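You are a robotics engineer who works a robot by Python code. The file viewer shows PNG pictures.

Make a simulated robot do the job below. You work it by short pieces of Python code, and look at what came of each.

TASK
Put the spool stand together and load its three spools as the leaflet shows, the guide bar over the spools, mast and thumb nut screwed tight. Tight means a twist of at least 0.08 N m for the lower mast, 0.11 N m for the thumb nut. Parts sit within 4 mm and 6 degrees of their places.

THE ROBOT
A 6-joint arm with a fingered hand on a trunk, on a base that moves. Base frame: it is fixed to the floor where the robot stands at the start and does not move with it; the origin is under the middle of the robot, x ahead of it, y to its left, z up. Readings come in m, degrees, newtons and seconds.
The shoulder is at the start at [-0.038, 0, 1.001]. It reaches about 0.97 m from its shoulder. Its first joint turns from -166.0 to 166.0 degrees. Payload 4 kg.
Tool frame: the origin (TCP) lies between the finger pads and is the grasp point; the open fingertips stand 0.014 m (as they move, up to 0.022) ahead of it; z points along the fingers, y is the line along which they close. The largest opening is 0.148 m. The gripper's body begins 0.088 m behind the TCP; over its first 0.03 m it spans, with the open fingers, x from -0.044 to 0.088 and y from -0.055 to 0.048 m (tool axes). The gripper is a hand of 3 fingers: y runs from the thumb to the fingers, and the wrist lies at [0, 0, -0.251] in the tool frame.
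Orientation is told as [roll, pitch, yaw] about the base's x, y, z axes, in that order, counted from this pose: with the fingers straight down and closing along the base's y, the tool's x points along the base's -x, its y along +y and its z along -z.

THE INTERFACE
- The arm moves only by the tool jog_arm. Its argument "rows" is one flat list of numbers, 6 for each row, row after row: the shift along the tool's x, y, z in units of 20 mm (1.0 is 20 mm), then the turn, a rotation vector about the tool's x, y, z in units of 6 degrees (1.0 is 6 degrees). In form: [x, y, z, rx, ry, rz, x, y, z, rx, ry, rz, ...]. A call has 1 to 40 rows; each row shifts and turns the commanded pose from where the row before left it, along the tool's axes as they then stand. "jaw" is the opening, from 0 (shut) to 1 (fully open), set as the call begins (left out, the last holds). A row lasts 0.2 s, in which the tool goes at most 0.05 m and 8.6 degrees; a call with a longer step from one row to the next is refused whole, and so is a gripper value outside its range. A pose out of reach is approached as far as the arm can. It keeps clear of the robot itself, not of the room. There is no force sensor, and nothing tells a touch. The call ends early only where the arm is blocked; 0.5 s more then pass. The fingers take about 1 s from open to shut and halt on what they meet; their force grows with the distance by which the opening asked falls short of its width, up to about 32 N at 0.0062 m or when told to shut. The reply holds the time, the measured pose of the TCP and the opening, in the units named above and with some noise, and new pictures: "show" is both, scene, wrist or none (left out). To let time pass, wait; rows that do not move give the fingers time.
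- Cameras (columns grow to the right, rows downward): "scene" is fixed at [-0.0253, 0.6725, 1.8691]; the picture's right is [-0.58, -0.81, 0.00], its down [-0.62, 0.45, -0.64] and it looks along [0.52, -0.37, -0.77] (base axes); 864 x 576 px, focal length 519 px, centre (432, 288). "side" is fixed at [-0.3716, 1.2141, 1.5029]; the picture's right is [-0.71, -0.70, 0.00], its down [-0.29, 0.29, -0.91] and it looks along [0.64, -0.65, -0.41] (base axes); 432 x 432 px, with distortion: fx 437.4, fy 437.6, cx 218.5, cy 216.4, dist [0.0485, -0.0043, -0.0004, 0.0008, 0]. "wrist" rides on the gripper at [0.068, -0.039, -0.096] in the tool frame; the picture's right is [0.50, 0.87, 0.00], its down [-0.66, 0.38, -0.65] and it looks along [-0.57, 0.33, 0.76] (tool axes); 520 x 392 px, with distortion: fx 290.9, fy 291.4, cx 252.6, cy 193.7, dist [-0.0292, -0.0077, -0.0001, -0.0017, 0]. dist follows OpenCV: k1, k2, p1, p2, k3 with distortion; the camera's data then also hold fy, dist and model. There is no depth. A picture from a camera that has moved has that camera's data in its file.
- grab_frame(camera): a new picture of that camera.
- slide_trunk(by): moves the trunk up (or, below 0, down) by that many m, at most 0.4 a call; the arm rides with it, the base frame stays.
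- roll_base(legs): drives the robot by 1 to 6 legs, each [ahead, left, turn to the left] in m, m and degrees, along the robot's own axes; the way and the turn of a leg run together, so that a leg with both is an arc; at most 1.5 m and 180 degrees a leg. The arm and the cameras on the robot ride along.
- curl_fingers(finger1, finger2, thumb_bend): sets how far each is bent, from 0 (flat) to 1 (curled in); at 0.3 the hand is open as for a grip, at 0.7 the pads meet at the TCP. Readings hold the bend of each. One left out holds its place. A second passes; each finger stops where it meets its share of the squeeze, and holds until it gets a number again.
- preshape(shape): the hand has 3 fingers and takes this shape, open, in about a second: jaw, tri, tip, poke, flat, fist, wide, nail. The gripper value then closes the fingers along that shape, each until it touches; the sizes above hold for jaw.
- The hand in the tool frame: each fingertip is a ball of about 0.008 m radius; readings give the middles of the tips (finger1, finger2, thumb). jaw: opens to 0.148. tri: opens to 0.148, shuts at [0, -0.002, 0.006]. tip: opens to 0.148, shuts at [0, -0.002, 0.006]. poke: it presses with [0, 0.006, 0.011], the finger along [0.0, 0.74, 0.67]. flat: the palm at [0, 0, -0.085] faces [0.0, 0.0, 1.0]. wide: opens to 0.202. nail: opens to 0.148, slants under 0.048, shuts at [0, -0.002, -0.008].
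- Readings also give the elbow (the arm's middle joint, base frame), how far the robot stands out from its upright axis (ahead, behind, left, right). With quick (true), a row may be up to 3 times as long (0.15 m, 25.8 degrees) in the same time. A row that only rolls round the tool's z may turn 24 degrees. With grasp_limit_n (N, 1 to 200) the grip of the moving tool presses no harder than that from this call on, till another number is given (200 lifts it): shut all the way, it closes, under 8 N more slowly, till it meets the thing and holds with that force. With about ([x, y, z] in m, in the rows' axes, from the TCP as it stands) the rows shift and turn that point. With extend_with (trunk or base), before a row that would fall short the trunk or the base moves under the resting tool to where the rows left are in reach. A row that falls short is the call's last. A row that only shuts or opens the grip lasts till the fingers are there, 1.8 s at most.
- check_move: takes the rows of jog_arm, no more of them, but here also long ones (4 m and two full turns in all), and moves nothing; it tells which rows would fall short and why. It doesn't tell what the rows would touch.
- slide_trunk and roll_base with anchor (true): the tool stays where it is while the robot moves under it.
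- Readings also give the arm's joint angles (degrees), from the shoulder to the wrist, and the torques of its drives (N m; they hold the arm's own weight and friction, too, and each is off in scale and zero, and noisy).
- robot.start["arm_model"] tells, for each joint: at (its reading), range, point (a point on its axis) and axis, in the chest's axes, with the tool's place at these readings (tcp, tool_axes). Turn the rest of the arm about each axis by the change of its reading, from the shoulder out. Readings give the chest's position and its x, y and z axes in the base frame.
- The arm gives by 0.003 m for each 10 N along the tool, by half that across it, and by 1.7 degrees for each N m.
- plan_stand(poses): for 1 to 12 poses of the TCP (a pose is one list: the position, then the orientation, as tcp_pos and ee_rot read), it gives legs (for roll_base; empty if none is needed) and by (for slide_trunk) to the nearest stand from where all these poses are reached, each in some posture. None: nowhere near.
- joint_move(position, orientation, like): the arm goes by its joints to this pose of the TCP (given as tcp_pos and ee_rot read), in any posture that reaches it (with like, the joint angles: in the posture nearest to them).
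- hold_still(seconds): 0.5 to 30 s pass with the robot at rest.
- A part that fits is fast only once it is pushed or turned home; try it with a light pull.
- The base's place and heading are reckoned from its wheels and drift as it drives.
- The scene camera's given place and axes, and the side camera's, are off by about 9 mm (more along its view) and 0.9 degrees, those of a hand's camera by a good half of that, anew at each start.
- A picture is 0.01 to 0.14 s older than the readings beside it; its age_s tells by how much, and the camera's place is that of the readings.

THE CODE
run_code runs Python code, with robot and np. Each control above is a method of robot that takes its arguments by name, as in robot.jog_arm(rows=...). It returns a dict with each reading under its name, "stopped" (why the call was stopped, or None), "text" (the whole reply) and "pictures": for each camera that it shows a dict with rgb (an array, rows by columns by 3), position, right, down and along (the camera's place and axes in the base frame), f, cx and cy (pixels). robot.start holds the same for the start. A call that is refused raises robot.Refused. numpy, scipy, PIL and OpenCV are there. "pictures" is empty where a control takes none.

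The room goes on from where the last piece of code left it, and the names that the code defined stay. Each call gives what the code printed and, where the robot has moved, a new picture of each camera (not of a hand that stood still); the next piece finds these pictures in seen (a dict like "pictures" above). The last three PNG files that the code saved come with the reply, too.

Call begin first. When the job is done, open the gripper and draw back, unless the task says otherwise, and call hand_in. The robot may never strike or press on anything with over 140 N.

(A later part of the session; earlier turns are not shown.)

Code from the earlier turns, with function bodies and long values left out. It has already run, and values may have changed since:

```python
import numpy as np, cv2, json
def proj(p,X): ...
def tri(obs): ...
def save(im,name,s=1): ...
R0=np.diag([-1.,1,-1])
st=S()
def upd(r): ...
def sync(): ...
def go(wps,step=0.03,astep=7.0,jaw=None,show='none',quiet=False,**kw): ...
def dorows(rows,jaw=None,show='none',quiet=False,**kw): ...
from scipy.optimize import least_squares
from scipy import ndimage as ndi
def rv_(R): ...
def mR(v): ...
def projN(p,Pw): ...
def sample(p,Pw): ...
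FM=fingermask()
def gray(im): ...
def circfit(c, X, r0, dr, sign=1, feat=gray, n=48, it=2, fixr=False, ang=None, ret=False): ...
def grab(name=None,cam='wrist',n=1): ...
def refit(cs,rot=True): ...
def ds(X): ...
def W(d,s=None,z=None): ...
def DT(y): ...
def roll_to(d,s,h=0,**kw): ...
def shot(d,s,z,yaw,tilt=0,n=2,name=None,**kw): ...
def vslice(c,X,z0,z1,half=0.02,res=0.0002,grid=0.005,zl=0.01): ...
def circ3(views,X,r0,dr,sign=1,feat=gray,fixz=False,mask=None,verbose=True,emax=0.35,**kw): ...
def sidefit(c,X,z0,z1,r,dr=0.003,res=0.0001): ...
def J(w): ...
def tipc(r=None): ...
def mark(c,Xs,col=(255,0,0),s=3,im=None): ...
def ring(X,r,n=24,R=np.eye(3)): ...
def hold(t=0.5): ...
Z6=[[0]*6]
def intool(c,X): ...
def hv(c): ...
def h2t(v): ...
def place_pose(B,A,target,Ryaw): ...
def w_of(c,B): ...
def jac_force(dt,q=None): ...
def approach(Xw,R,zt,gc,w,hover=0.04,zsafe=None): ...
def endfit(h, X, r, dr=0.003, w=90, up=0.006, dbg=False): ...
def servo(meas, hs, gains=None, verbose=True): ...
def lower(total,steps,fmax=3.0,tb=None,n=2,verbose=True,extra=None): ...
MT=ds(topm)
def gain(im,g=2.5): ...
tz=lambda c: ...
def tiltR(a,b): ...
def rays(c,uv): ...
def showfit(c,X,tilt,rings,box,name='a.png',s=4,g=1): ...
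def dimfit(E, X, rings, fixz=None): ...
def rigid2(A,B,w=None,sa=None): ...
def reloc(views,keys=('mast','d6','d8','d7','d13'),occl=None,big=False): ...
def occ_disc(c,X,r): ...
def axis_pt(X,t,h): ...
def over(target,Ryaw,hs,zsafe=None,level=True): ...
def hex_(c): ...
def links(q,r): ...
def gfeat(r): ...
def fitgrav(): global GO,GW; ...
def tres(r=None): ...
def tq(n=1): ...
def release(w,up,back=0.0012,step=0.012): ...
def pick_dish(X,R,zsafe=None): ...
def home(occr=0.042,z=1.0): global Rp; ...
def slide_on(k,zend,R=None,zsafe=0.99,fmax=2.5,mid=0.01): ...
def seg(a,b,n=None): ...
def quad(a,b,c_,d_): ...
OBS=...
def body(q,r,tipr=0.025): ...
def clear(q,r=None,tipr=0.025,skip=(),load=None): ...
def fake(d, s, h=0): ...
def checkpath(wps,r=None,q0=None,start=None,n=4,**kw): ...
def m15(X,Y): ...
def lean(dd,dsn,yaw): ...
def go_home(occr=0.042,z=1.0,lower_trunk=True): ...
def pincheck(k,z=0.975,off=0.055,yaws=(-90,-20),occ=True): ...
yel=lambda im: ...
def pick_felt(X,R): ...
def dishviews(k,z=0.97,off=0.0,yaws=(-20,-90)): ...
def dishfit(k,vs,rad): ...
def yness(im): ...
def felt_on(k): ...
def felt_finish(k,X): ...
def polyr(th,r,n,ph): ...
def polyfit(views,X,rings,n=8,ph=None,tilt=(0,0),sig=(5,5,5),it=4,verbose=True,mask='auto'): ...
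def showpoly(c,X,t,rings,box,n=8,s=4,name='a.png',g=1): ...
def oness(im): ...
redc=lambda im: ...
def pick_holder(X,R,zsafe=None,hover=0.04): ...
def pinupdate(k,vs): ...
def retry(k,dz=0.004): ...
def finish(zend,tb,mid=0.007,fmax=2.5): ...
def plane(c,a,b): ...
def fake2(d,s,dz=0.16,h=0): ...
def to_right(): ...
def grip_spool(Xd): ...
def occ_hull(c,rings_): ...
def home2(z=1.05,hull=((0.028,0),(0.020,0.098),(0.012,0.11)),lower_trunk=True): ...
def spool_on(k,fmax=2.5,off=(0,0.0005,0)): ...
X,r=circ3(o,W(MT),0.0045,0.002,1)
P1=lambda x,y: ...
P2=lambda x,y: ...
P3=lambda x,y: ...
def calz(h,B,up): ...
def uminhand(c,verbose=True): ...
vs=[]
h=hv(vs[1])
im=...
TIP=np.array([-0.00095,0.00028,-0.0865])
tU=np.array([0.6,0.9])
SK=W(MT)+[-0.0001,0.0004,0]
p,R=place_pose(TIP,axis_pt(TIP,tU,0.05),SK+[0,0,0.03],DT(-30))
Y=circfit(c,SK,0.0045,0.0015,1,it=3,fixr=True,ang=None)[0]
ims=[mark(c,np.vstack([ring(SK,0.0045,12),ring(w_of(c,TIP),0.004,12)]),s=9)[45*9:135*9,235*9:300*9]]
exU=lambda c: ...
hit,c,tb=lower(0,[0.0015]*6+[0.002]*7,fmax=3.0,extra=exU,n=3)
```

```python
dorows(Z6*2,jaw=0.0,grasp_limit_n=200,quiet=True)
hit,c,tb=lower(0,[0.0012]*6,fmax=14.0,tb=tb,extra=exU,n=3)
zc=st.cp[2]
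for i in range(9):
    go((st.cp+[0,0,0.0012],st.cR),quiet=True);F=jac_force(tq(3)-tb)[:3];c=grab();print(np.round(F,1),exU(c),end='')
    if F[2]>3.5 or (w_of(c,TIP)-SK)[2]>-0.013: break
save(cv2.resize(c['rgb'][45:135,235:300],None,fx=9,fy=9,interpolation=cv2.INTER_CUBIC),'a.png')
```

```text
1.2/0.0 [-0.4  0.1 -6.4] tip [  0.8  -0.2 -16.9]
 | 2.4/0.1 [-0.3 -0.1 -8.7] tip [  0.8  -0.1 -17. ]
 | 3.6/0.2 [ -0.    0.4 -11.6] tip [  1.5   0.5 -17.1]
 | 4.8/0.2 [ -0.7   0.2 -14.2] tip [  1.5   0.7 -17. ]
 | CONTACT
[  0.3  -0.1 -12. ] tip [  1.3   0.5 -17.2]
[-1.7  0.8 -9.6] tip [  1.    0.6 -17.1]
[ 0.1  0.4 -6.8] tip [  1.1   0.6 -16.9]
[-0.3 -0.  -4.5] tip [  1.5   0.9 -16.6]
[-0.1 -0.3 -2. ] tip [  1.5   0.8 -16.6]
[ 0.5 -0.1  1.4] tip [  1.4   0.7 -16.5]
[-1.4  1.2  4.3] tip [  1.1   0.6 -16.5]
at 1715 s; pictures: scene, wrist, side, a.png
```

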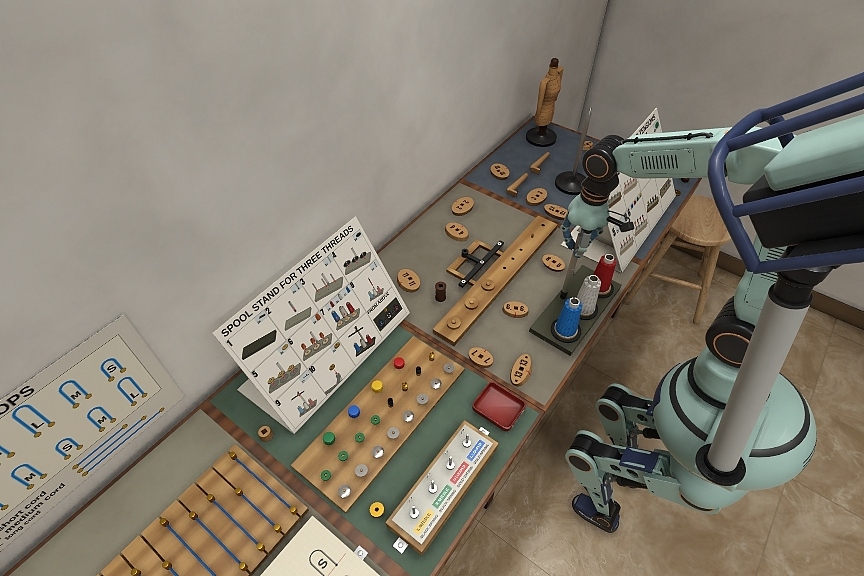

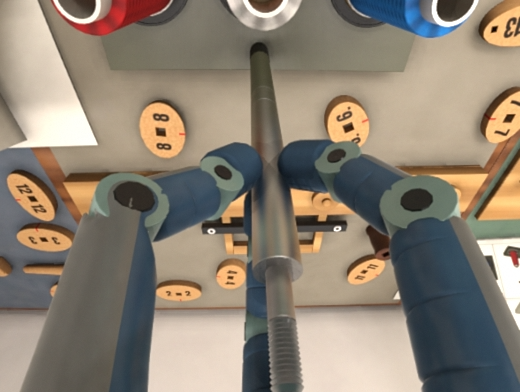

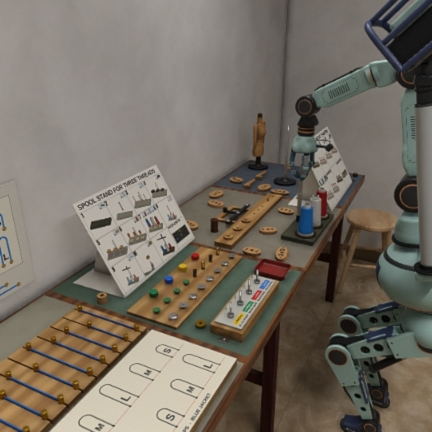

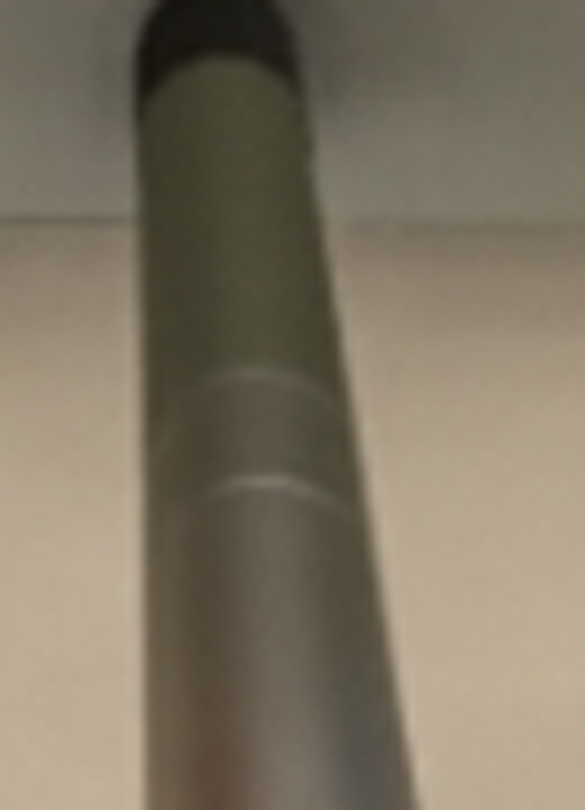

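```python
go((st.cp-[0,0,0.0018],st.cR),quiet=True)
release(0.040,1.11,back=0)
UT=W(MT[0],MT[1],1.0655)
OBS['umast']=(np.c_[np.full(16,0.454),np.full(16,0.237),np.linspace(0.92,1.06,16)],0.008)
vs=[]
for y,z in ((-30,1.10),(-100,1.10),(-170,1.10),(20,1.10)):
    vs.append(shot(MT[0],MT[1],z,y,n=2))
refit(vs,rot=False)
X,r=circ3(vs,UT,0.0033,0.0015,1);print(ds(X))
ims=[]
for c in vs:
    u,v=proj(c,UT-[0,0,0.017]).astype(int);ims.append(mark(c,np.vstack([ring(UT,0.004,8),ring(UT-[0,0,0.034],0.008,12)]),s=8)[(v-45)*8:(v+45)*8,(u-25)*8:(u+25)*8])
save(np.hstack(ims),'a.png')
```

```text
STOPPED: t: 1728.1
tcp_pos: [0.5085, -0.09, 1.1006]
ee_rot: [-0.1, -0.6, 112.3]
opening: 0.0404
shape: tri
bend: [0.59, 0.59, 0.59]
fingertips: [[0.0255, 0.0135, 0.0062], [-0.0252, 0.0144, 0.0059], [0.0005, -0.0282, 0.0056]]
joint angles: [4.0, -10.4, 0.0, 99.0, 1.3, 80.0, 172.2]
joint torques: [-0.2, -8.73, 0.06, -7.86, -0.03, 0.03, -0.06]
elbow: [0.1696, -0.1809, 1.375]
out of reach, approached as far as the arm can: row 13 (row 13: joint 6 at its end (1 is at the shoulder); short by 0.002 m and 4.0 degrees)
joints allow a turn about the tool's z of: [0.0, -340.0]
trunk travel left (down, up): [-0.146, 0.171]
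robot x, y, heading: [0.1714, -0.1812, 18.9]
stands out: [0.423, 0.316, 0.344, 0.26]
chest position: [0.1051, -0.2044, 1.0044]
chest axes: [[0.9287, 0.3144, -0.1966], [-0.3207, 0.9472, 0.0], [0.1863, 0.063, 0.9805]]
t 1728.1 p [ 0.5085 -0.09    1.1006] rpy [-0.1, -0.6, 112.3] err mm [ 1.2 -2.9  0.6] deg [ 0.6  -0.27 73.92] open 0.0404 q [4.0, -10.4, 0.0, 99.0, 1.3, 80.0, 172.2] stop None
Traceback (most recent call last):
  File "code147", line 7, in <module>
    vs.append(shot(MT[0],MT[1],z,y,n=2))
              ~~~~^^^^^^^^^^^^^^^^^^^^^
  File "code19", line 7, in shot
    go((W(d,s,z),R),quiet=True,step=0.04,astep=8,**kw); return grab(name,n=n)
    ~~^^^^^^^^^^^^^^^^^^^^^^^^^^^^^^^^^^^^^^^^^^^^^^^^
  File "code5", line 5, in go
    return dorows(rows,jaw,show,quiet,**kw)
  File "code9", line 11, in dorows
    print('STOPPED:',r['text']); status(); sync(); raise RuntimeError('stopped')
                                                   ^^^^^^^^^^^^^^^^^^^^^^^^^^^^^
RuntimeError: stopped
at 1728 s; pictures: scene, wrist, side
```

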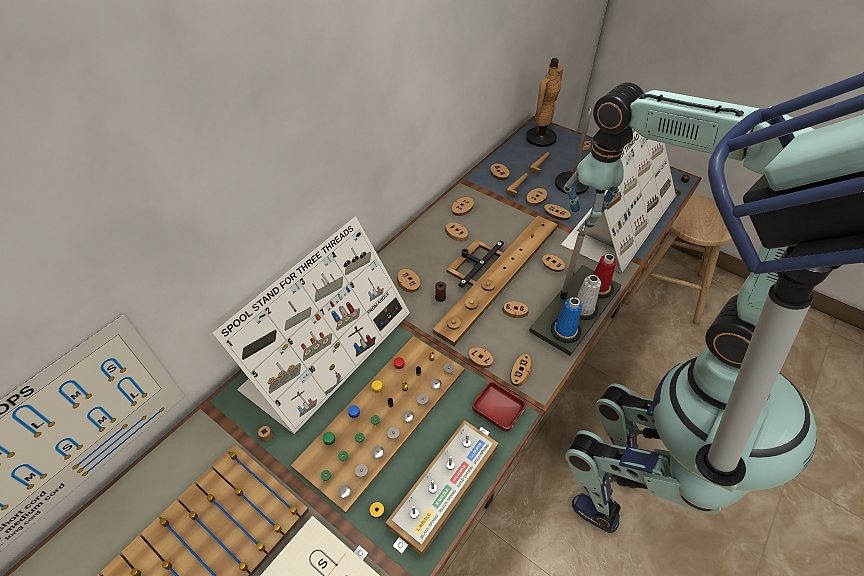

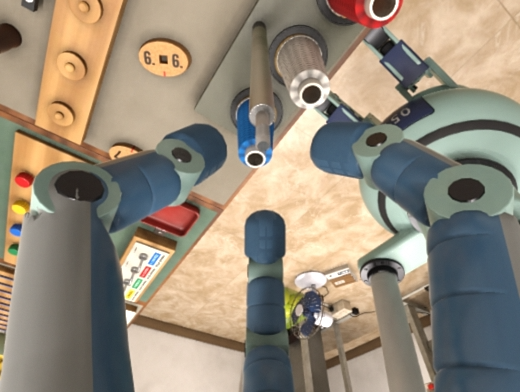

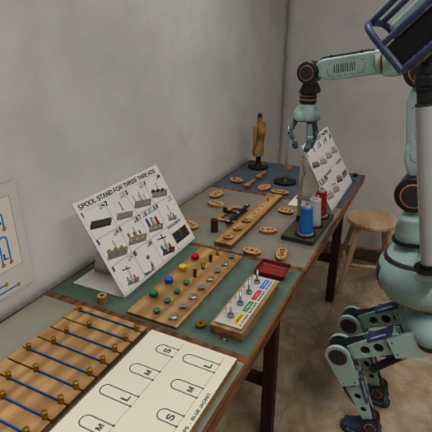

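```python
for y in (-240,-150,-60,20):
    c=shot(MT[0],MT[1],1.10,y,n=2)
    if y in (-240,20): vs.append(c)
refit(vs,rot=False)
X,r=circ3(vs,UT,0.0033,0.0015,1);print(ds(X))
ims=[]
for c in vs:
    u,v=proj(c,UT-[0,0,0.017]).astype(int);ims.append(mark(c,np.vstack([ring(UT,0.004,8),ring(UT-[0,0,0.034],0.008,12)]),s=8)[(v-45)*8:(v+45)*8,(u-25)*8:(u+25)*8])
save(np.hstack(ims),'a.png')
```

```text
refit [ 0.4086  0.5436 -0.0321] [0. 0. 0.]
circ [0.4545 0.2369 1.0645] r [3.05 3.13 2.92 2.94 2.99] res [0.2  0.1  0.13 0.05 0.29]
[0.4545 0.2369 1.0645]
at 1737 s; pictures: scene, wrist, side, a.png
```

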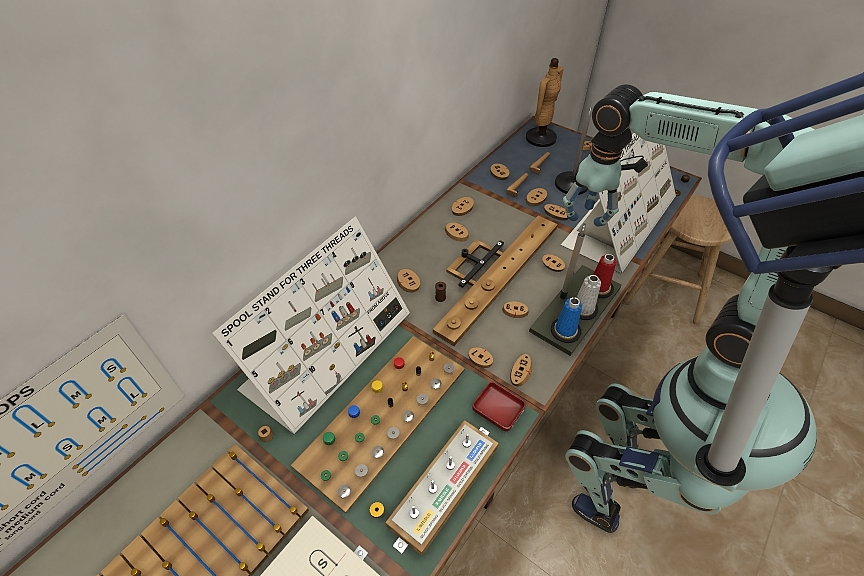

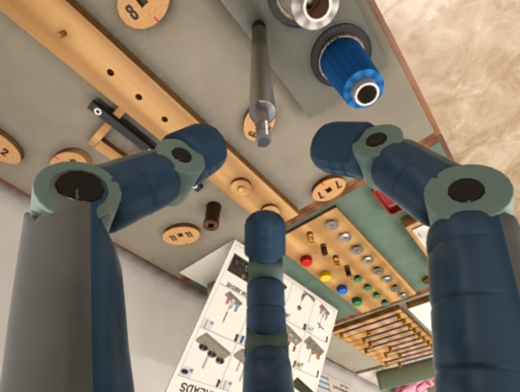

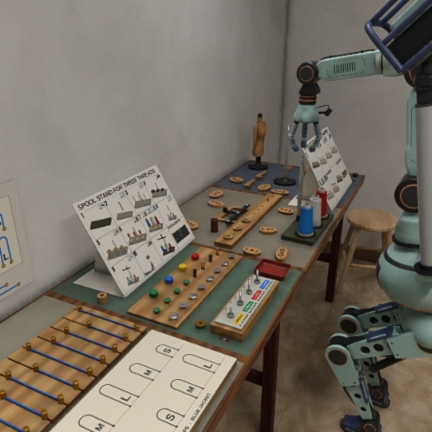

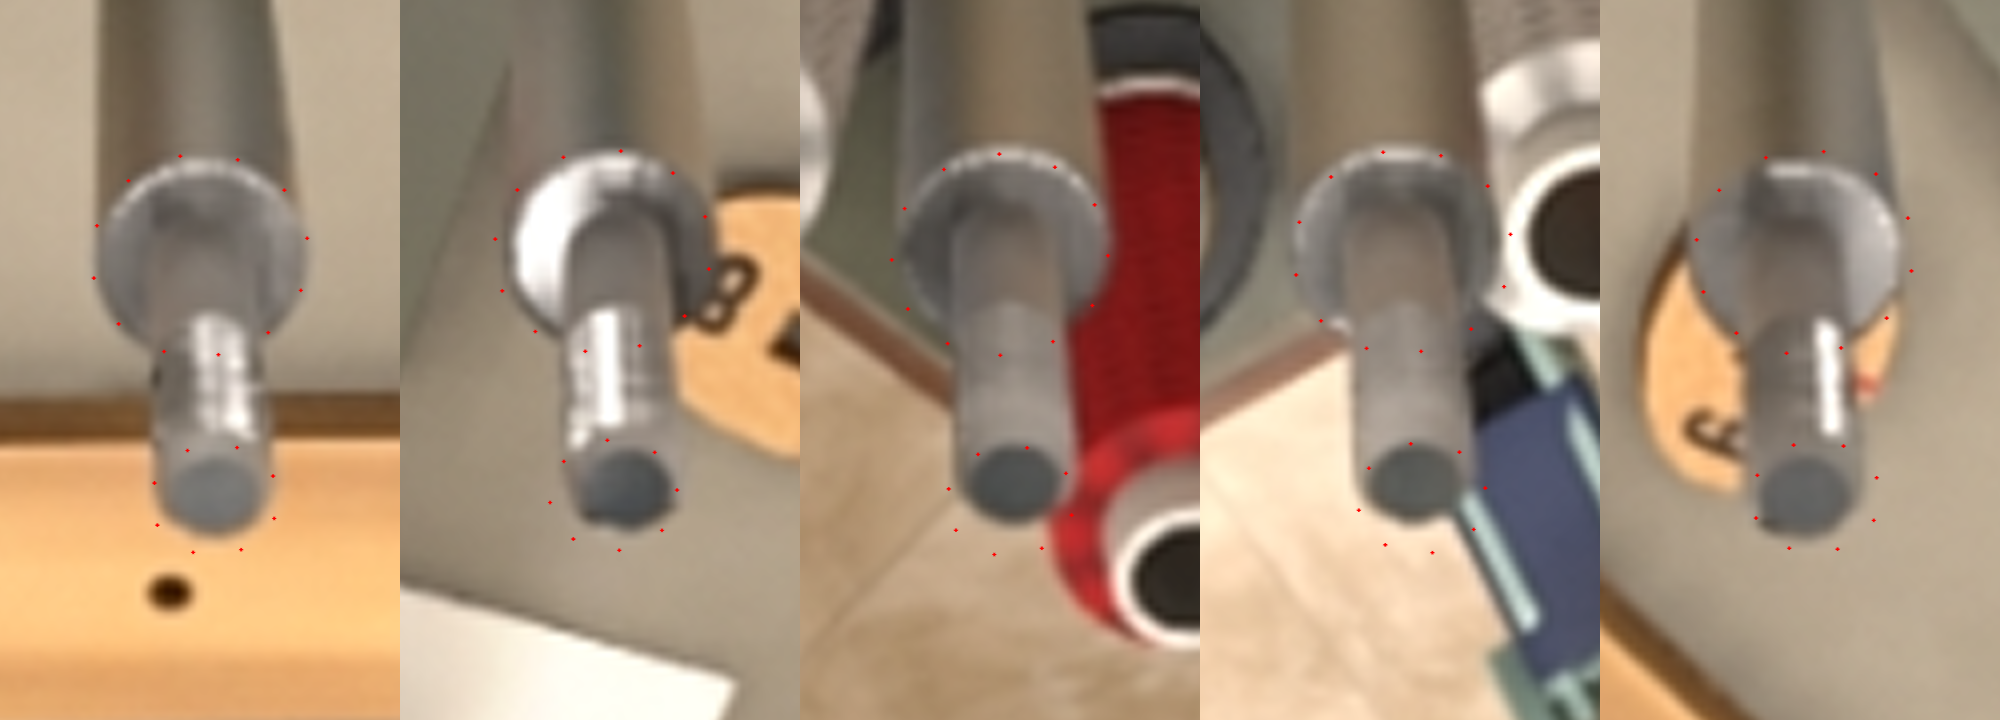

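```python
UTd=ds(X).copy()
for dz in (0,0.08,0.16):
  for stand in [(0.106,0.22),(0.14,0.22)]:
    r=fake2(*stand,dz=dz)
    print(dz,stand,end=' ');checkpath([(W(0.758,0.209,0.805),DT(-30))],r=r,q0=[0,40,0,60,0,70,-60])
```

```text
0 (0.106, 0.22) [0.758 0.209 0.805] [ -1.  53.   0.  45.  -0.  72. -59.] [(-2, 'elbow', 'umast'), (81, 'finger', 'brown'), (118, 'upper', 'white')]
0 (0.14, 0.22) [0.758 0.209 0.805] [ -1.  45.   0.  60.  -0.  64. -59.] [(36, 'elbow', 'umast'), (81, 'finger', 'brown'), (137, 'upper', 'white')]
0.08 (0.106, 0.22) [0.758 0.209 0.805] [ -1.  59.   0.  46.  -0.  64. -59.] [(33, 'elbow', 'umast'), (81, 'finger', 'brown'), (165, 'finger', 'wall')]
0.08 (0.14, 0.22) [0.758 0.209 0.805] [ -1.  51.   0.  61.  -0.  56. -59.] [(75, 'elbow', 'umast'), (81, 'finger', 'brown'), (165, 'finger', 'wall')]
0.16 (0.106, 0.22) [0.758 0.209 0.805] [ -1.  67.   0.  41.  -0.  60. -59.] [(55, 'elbow', 'umast'), (81, 'finger', 'brown'), (165, 'finger', 'wall')]
0.16 (0.14, 0.22) [0.758 0.209 0.805] [ -1.  60.   0.  58.  -0.  51. -59.] [(81, 'finger', 'brown'), (103, 'elbow', 'umast'), (165, 'finger', 'wall')]
at 1737 s; pictures: none, as the robot has not moved
```

```python
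go((W(0.454,0.237,1.12),DT(-30)),quiet=True)
r=upd(robot.slide_trunk(by=0.16));sync();print(r['stopped'],r['trunk travel left (down, up)'],np.round(ds(st.p),3))
roll_to(0.14,0.22)
wp=[(W(0.62,0.21,1.15),DT(-30)),(W(0.72,0.21,0.95),DT(-30)),(W(0.74,0.21,0.87),DT(-30)),(W(0.75,0.19,0.87),DT(-100)),(W(0.77,0.21,0.87),DT(-170)),(W(0.755,0.21,0.87),DT(-210))]
checkpath(wp,start=(st.cp,st.cR),n=6)
```

```text
None [-0.306, 0.011] [0.452 0.236 1.279]
base (array([0.1374, 0.2201]), np.float64(0.32597237403529533)) None ['robot x, y, heading: [0.2016, -0.1708, 18.7]', 'stands out: [0.419, 0.26, 0.344, 0.26]']
[0.62 0.21 1.15] [ -1.  15.   0.  92.  -0.  68. -59.] [(149, 'finger', 'umast'), (225, 'finger', 'leaf2'), (274, 'finger', 'mast')]
[0.72 0.21 0.95] [ -1.  42.   0.  80.  -0.  52. -59.] [(114, 'cam', 'umast'), (200, 'finger', 'brown'), (207, 'finger', 'leaf2')]
[0.74 0.21 0.87] [ -1.  53.   0.  75.  -0.  48. -59.] [(102, 'finger', 'brown'), (151, 'cam', 'umast'), (162, 'cam', 'mast')]
[0.75 0.19 0.87] [-2. 54.  0. 71. -0. 49. 13.] [(93, 'finger', 'brown'), (167, 'upper', 'umast'), (182, 'wrist', 'wall')]
[0.77 0.21 0.87] [-1. 57.  0. 65. -0. 53. 81.] [(99, 'finger', 'brown'), (129, 'cam', 'leaf1'), (150, 'cam', 'wall')]
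[0.755 0.21  0.87 ] [ -1.  55.   0.  70.  -0.  50. 121.] [(99, 'cam', 'wall'), (111, 'finger', 'brown'), (155, 'upper', 'umast')]
at 1743 s; pictures: scene, wrist, side
```

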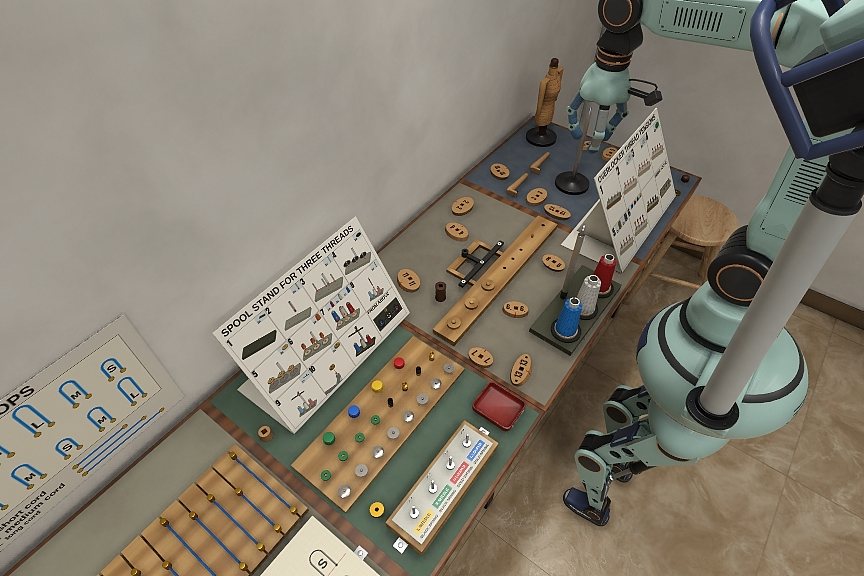

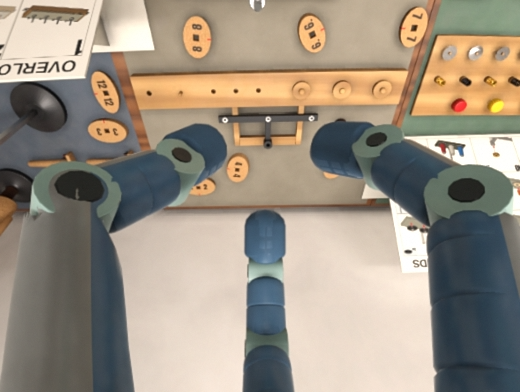

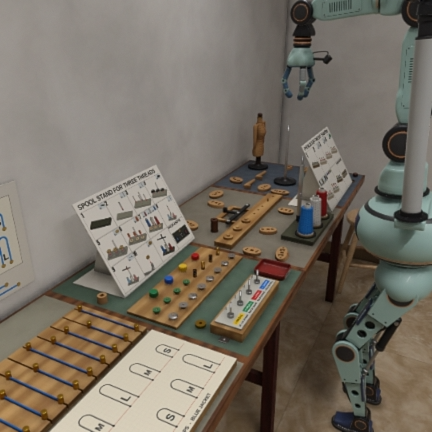

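```python
dorows(Z6*3,jaw=J(0.07),quiet=True)
go(wp[:2],quiet=True);gv=[grab(n=2)]
for w_ in wp[2:]:
    go(w_,quiet=True,step=0.02);gv.append(grab(n=2))
refit(gv,rot=True)
save(np.vstack([np.hstack([cv2.resize(gain(c['rgb'],1.3)[:280,60:470],None,fx=2.2,fy=2.2,interpolation=cv2.INTER_CUBIC) for c in p]) for p in (gv[1:3],gv[3:5])]),'a.png')
```

```text
refit [-0.4853 -0.7525 -0.779 ] [-0.0126  0.0937 -0.11  ]
at 1756 s; pictures: scene, wrist, side, a.png
```

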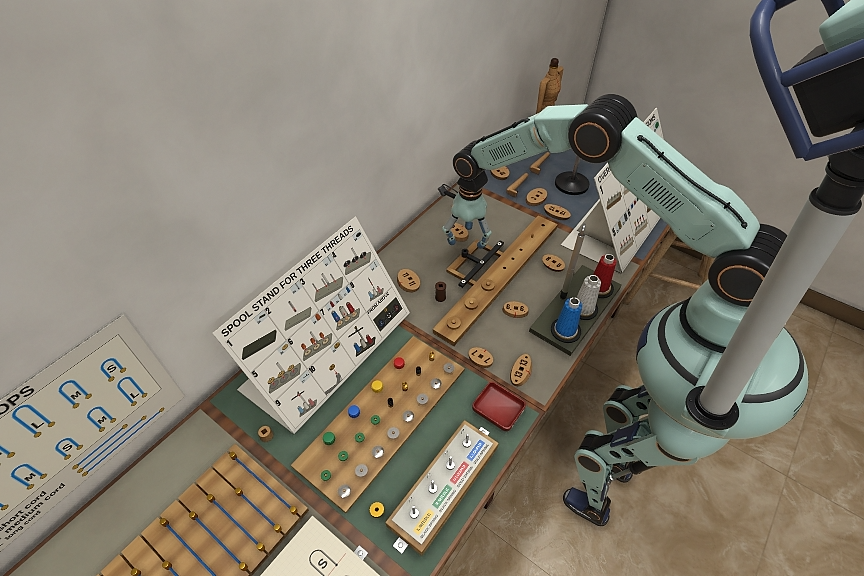

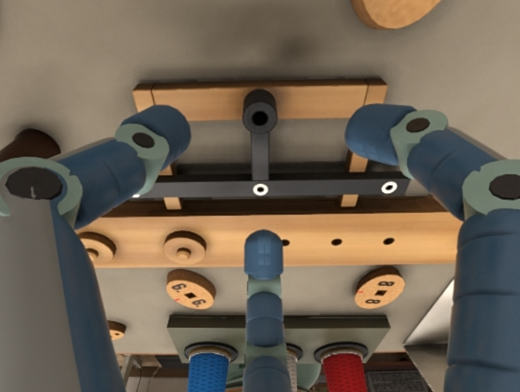

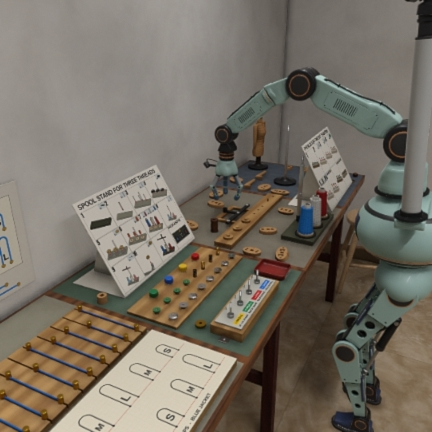

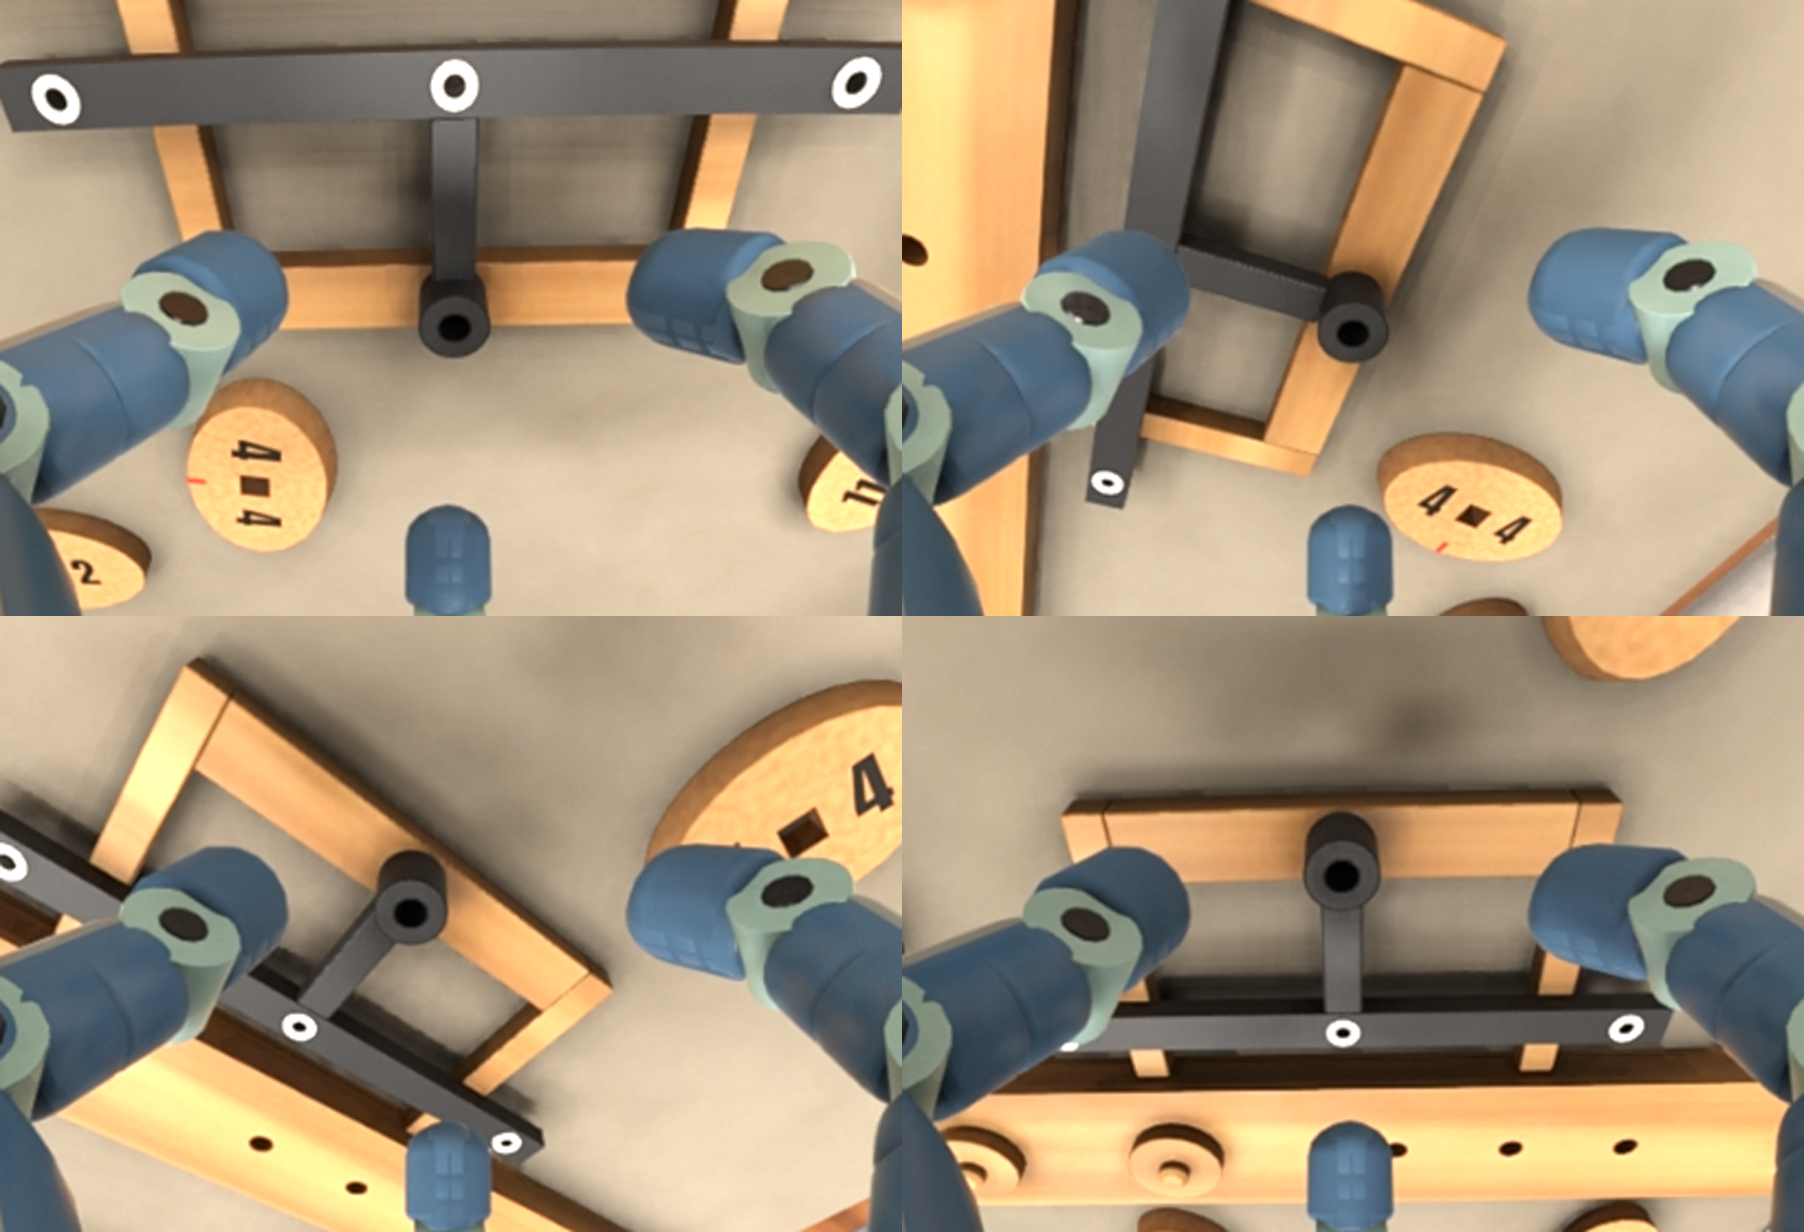

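```python
def Q(i,x,y):
    ox=902*(i%2);oy=616*(i//2);return (gv[1+i],np.array([60+(x-ox+0.5)/2.2-0.5,(y-oy+0.5)/2.2-0.5]))
HB,e=tri([Q(0,454,327),Q(1,1353,333),Q(2,410,913),Q(3,1342,875)]);print('hub',ds(HB),e)
HB,r=circ3(gv[1:],HB,0.0044,0.0015,1,mask=np.zeros_like(FM))
_,r2=circ3(gv[1:],HB,0.0095,0.0015,1,fixz=True,mask=np.zeros_like(FM),emax=1)
EM,e=tri([Q(0,454,86),Q(2,298,1027),Q(3,1343,1033)]);print('eyeM',ds(EM),e)
ER,e=tri([Q(0,56,99),Q(1,1107,483),Q(2,506,1143),Q(3,1626,1028)]);print('eyeR',ds(ER),e)
EL,e=tri([Q(0,856,83),Q(2,8,862)]);print('eyeL',ds(EL),e)
for nm,pts_ in (('arm top corner at bar (L side)',[Q(0,478,119),Q(2,299,1001),Q(3,1324,1012)]),('arm top corner at bar (R side)',[Q(0,432,119),Q(2,325,1019),Q(3,1361,1012)]),('frame corner L',[Q(1,1505,46),Q(2,187,664),Q(3,1063,815)])):
    X_,e=tri(pts_);print(nm,np.round(ds(X_),4),np.round(e*1e3,1))
ims=[]
for c in gv[1:]:
    u,v=proj(c,HB).astype(int);ims.append(gain(cv2.resize(c['rgb'][v-50:v+25,u-30:u+30],None,fx=8,fy=8,interpolation=cv2.INTER_CUBIC),2.2))
save(np.hstack(ims),'a.png')
save(np.hstack([gain(vslice(c,HB,0.78,0.825,0.025,0.0001,0.005,0.005)[0],1.6) for c in gv[1:]]),'b.png')
```

```text
hub [0.7568 0.2089 0.8099] [0.0004 0.0006 0.0005 0.0003]
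circ [0.7567 0.2089 0.8103] r [4.37 4.34 4.37 4.41] res [0.35 0.51 0.31 0.11]
circ [0.7567 0.2088 0.8103] r [10.05 10.04 10.44 10.04] res [0.69 0.53 0.68 0.32]
eyeM [0.6974 0.2101 0.8019] [0.0001 0.0005 0.0003]
eyeR [0.6997 0.3021 0.8022] [0.0004 0.0007 0.0004 0.0004]
eyeL [0.6956 0.1183 0.8018] [0.0002 0.0002]
arm top corner at bar (L side) [0.7051 0.2044 0.8004] [0.2 0.3 0.2]
arm top corner at bar (R side) [0.7049 0.2154 0.8005] [0.3 0.5 0.7]
frame corner L [0.7661 0.1338 0.792 ] [0.2 0.6 0.7]
at 1756 s; pictures: a.png
```

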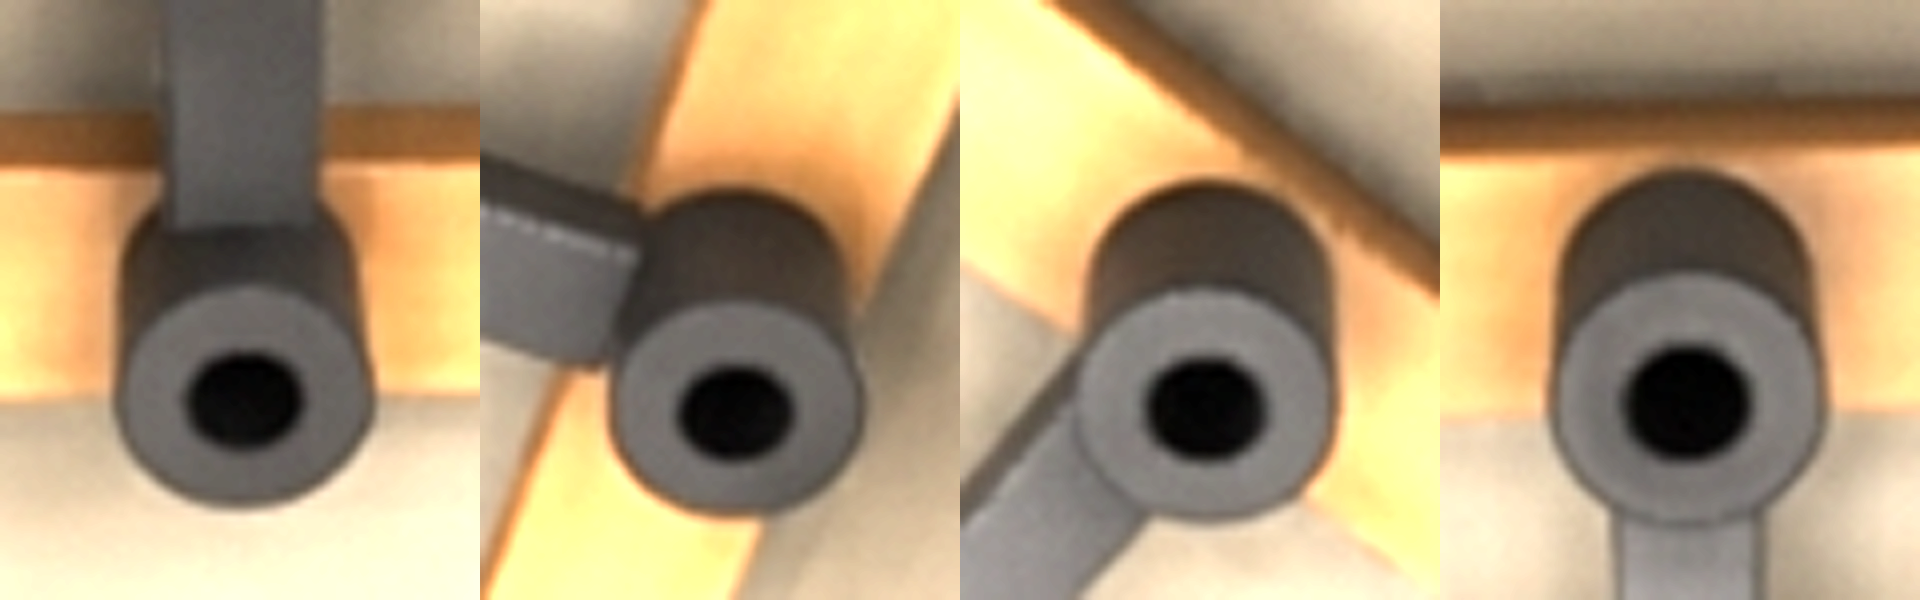

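```python
Rg=DT(-28.8)
go([(W(0.756,0.21,0.88),DT(-120)),(W(0.756,0.21,0.87),Rg)],quiet=True,step=0.02)
c=approach(HB,Rg,0.8110,[0.0005,0.0012,0],0.034,hover=0.025)
Y,r,e=circfit(c,HB,0.0044,0.0015,1,it=3);print(np.round((Y-HB)*1e3,2),r,np.round(intool(c,Y)*1e3,2),tipc())
bg0=c
save(gain(mark(c,np.vstack([ring(HB,0.0044,8),ring(HB,0.01,16),ring(EM,0.0055,12),ring(EL,0.0055,12),ring(ER,0.0055,12)]),s=3),1.3)[:800],'a.png')
```

```text
approach err [-0.36  0.98 -0.56]
[0.6  1.12 0.  ] 0.00434845000885504 [-0.42  1.51  0.17] (array([0.0002, 0.0009, 0.006 ]), np.float64(0.02529264749402723))
at 1765 s; pictures: scene, wrist, side, a.png
```

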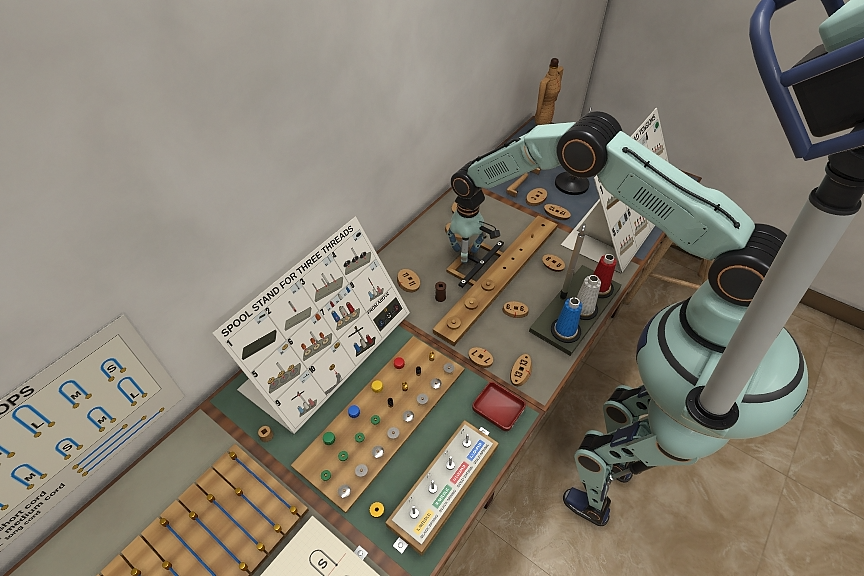

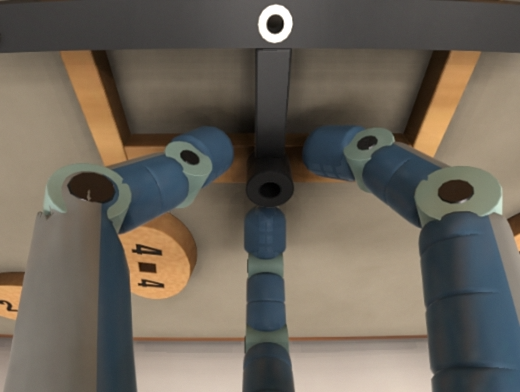

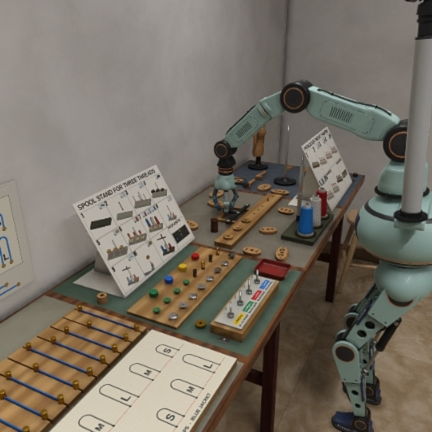

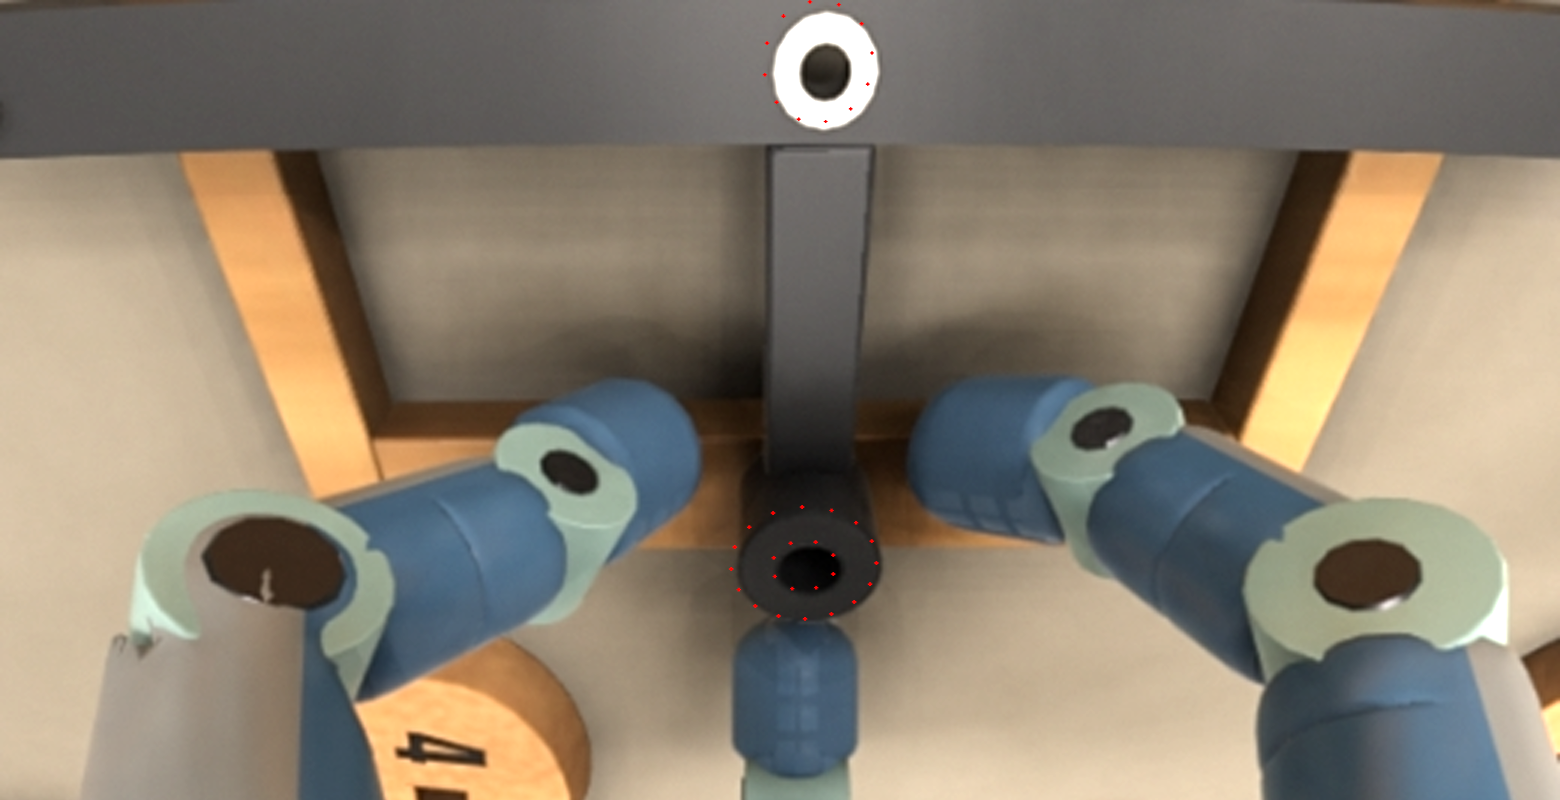

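```python
h0=hv(bg0);HBh=R0.T@intool(bg0,Y);EMh=R0.T@intool(bg0,circfit(bg0,EM+(Y-HB),0.0054,0.0015,-1,it=3)[0]);print(HBh,EMh,np.linalg.norm((EMh-HBh)[:2]))
upH=R0.T@(bg0['fR'].T@[0,0,1]);xp=EMh-HBh;xp-=upH*(xp@upH);LA=np.linalg.norm(xp);xp/=LA;RP0=np.c_[xp,np.cross(upH,xp),upH]
def track(h,Pw,Nw,sg,rng):
    o=np.linspace(-rng,rng,41);Q_=Pw[:,None]+o[None,:,None]*Nw[:,None]
    g=np.log(gray(sample(h,Q_)).astype(float)+8);dg=ndi.gaussian_filter1d(g,max(1,0.00025/(o[1]-o[0])),axis=1,order=1,mode='nearest')*sg[:,None]
    k=dg.argmax(1).clip(1,39);i=np.arange(len(k));a,b,cc=dg[i,k-1],dg[i,k],dg[i,k+1]
    off=np.clip(0.5*(a-cc)/np.where(abs(a-2*b+cc)<1e-9,1e-9,a-2*b+cc),-1,1)
    return o[0]+(k+off)*(o[1]-o[0]),b/(o[1]-o[0])*1e-3
Pm=[];Nm=[];Sg=[];Gp=[]
def add(P_,N_,s,g): Pm.append(P_);Nm.append(N_);Sg.append(s);Gp.append(g)
for a in np.radians(np.arange(0,360,15)):
    e=np.array([np.cos(a),np.sin(a),0]);add(e*0.00435,e,1,0);add(e*0.0054+[LA,0,-0.0083],e,-1,1);add(e*0.0024+[LA,0,-0.0083],e,1,2)
for y in np.r_[np.linspace(-0.08,-0.012,24),np.linspace(0.012,0.08,24)]: add(np.array([LA-0.007,y,-0.0087]),np.array([-1.,0,0]),1,3)
Pm,Nm,Sg,Gp=map(np.array,(Pm,Nm,Sg,Gp))
o,s_=track(h0,HBh+Pm@RP0.T,Nm@RP0.T,Sg,0.0015)
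for g in range(4): print(g,np.round(np.median(o[Gp==g])*1e3,2),np.round(np.std(o[Gp==g])*1e3,2),np.round(np.median(s_[Gp==g]),2))
print(np.round(o[Gp==3]*1e3,2))
Pm=Pm+o[:,None]*Nm
BAR=dict(X=HBh.copy(),R=RP0.copy())
def barfit(c,verbose=True,sz=0.3):
    h=hv(c);X0=BAR['X'].copy();X0[2]=HBh[2]+BAR.get('dz',0);X=BAR['X'].copy();R=BAR['R'].copy()
    for rng in (0.003,0.0015,0.001):
        Pw=X+Pm@R.T;Nw=Nm@R.T;o,s_=track(h,Pw,Nw,Sg,rng);uv=projN(h,Pw+o[:,None]*Nw)
        ok=(s_>0.12)&(abs(o)<rng*0.93)&(uv[:,1]>2)&(uv[:,0]>2)&(uv[:,0]<517)
        tv=projN(h,Pw+np.cross(Nw,R[:,2])*1e-4)-projN(h,Pw);nv=np.c_[tv[:,1],-tv[:,0]];nv/=np.linalg.norm(nv,axis=1)[:,None]
        def f(x):
            R2=mR(np.radians(x[3:]))@R;X2=X+x[:3]*1e-3
            return np.r_[(((projN(h,X2+Pm@R2.T)-uv)*nv).sum(1))[ok]/0.25,(X2[2]-X0[2])*1e3/sz*3,x[3:]/10]
        s=least_squares(f,np.zeros(6),loss='soft_l1');X=X+s.x[:3]*1e-3;R=mR(np.radians(s.x[3:]))@R
    BAR['X']=X;BAR['R']=R
    if verbose: print('bar',np.round(X*1e3,2),'rot(part axes)',np.round(np.degrees(rv_(RP0.T@R)),2),'n',ok.sum(),'rms px',round(np.std(s.fun[:-4])*0.25,2))
    return X,R
barfit(bg0)
go((st.cp+st.cR@np.array([-0.0011,0.0004,0]),st.cR),quiet=True);barfit(grab(n=2))
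dorows(Z6*4,jaw=0.0,grasp_limit_n=25,quiet=True);g0=grab(n=2);print(st.r['opening'],tipc());barfit(g0)
```

```text
[ 0.0004  0.0015 -0.0002] [-0.051  -0.0283 -0.0087] 0.05941674992547697
0 -0.16 0.13 1.1
1 -0.06 0.42 1.41
2 0.14 0.04 2.47
3 -0.03 0.49 0.18
[-0.23 -0.25 -0.24 -0.11 -0.27 -0.27 -0.17 -0.24  0.75  1.23  0.83  0.93  0.2  -0.16 -0.12  0.06 -0.11 -0.11 -0.02  0.14  0.02 -0.01 -0.06 -0.16
  1.26  1.41 -0.01  0.08 -0.08 -0.03  0.05 -0.1  -0.09  0.03 -0.02 -0.01  0.04 -0.07  0.92  1.3   1.5  -0.06 -0.03 -0.04 -0.03 -0.02  0.   -0.05]
bar [ 0.42  1.51 -0.17] rot(part axes) [-0.01 -0.02  0.  ] n 102 rms px 0.01
bar [-0.53  1.82 -1.05] rot(part axes) [-0.18  0.03  0.06] n 106 rms px 0.23
0.015 (array([0.001 , 0.0006, 0.0056]), np.float64(0.014029793005805844))
bar [0.14 1.93 0.09] rot(part axes) [ 0.82 -0.2   1.74] n 105 rms px 0.21
at 1767 s; pictures: scene, wrist, side
```

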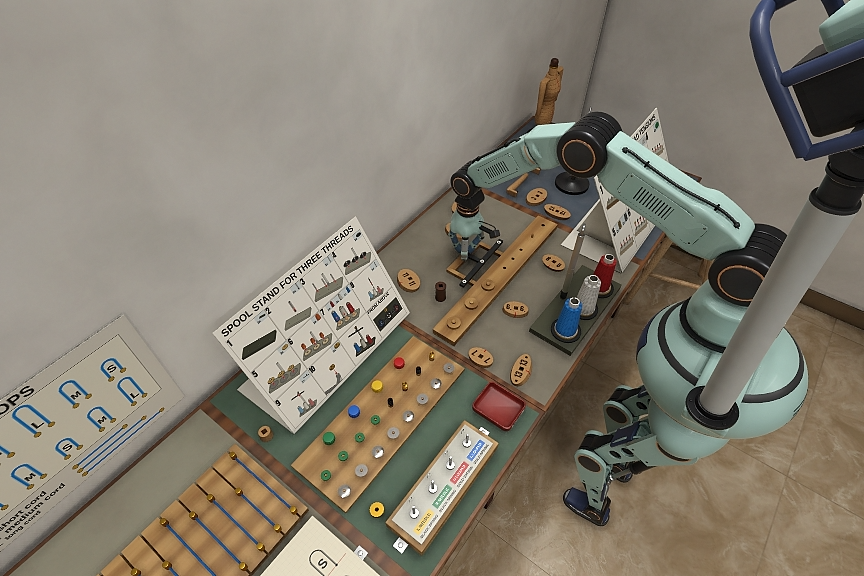

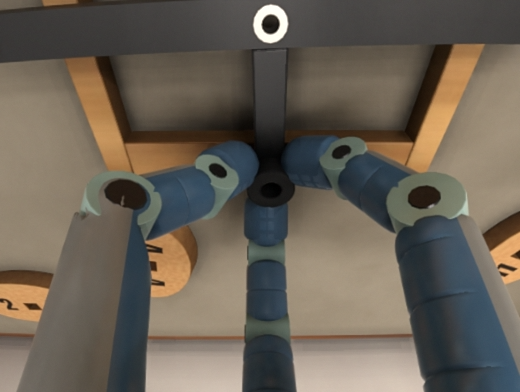

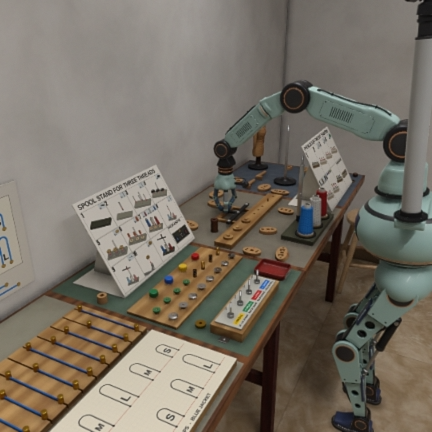

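```python
Pm[Gp==3,0]=LA-0.007+0.00005
barfit(g0)
go((st.cp+[0,0,0.015],st.cR),step=0.003,quiet=True);hold(1);barfit(grab(n=2),sz=0.6);hold(2);c=grab(n=2);barfit(c,sz=0.6);print(st.r['opening'])
save(gain(mark(hv(c),BAR['X']+Pm@BAR['R'].T,s=3),1.5)[:800],'a.png')
```

```text
bar [0.12 1.94 0.09] rot(part axes) [ 1.24 -0.12  1.69] n 108 rms px 0.17
bar [0.07 2.02 0.22] rot(part axes) [1.96 0.15 1.6 ] n 113 rms px 0.21
bar [0.1  2.23 0.16] rot(part axes) [ 2.1  -0.08  1.33] n 113 rms px 0.16
0.0151
at 1772 s; pictures: scene, wrist, side, a.png
```

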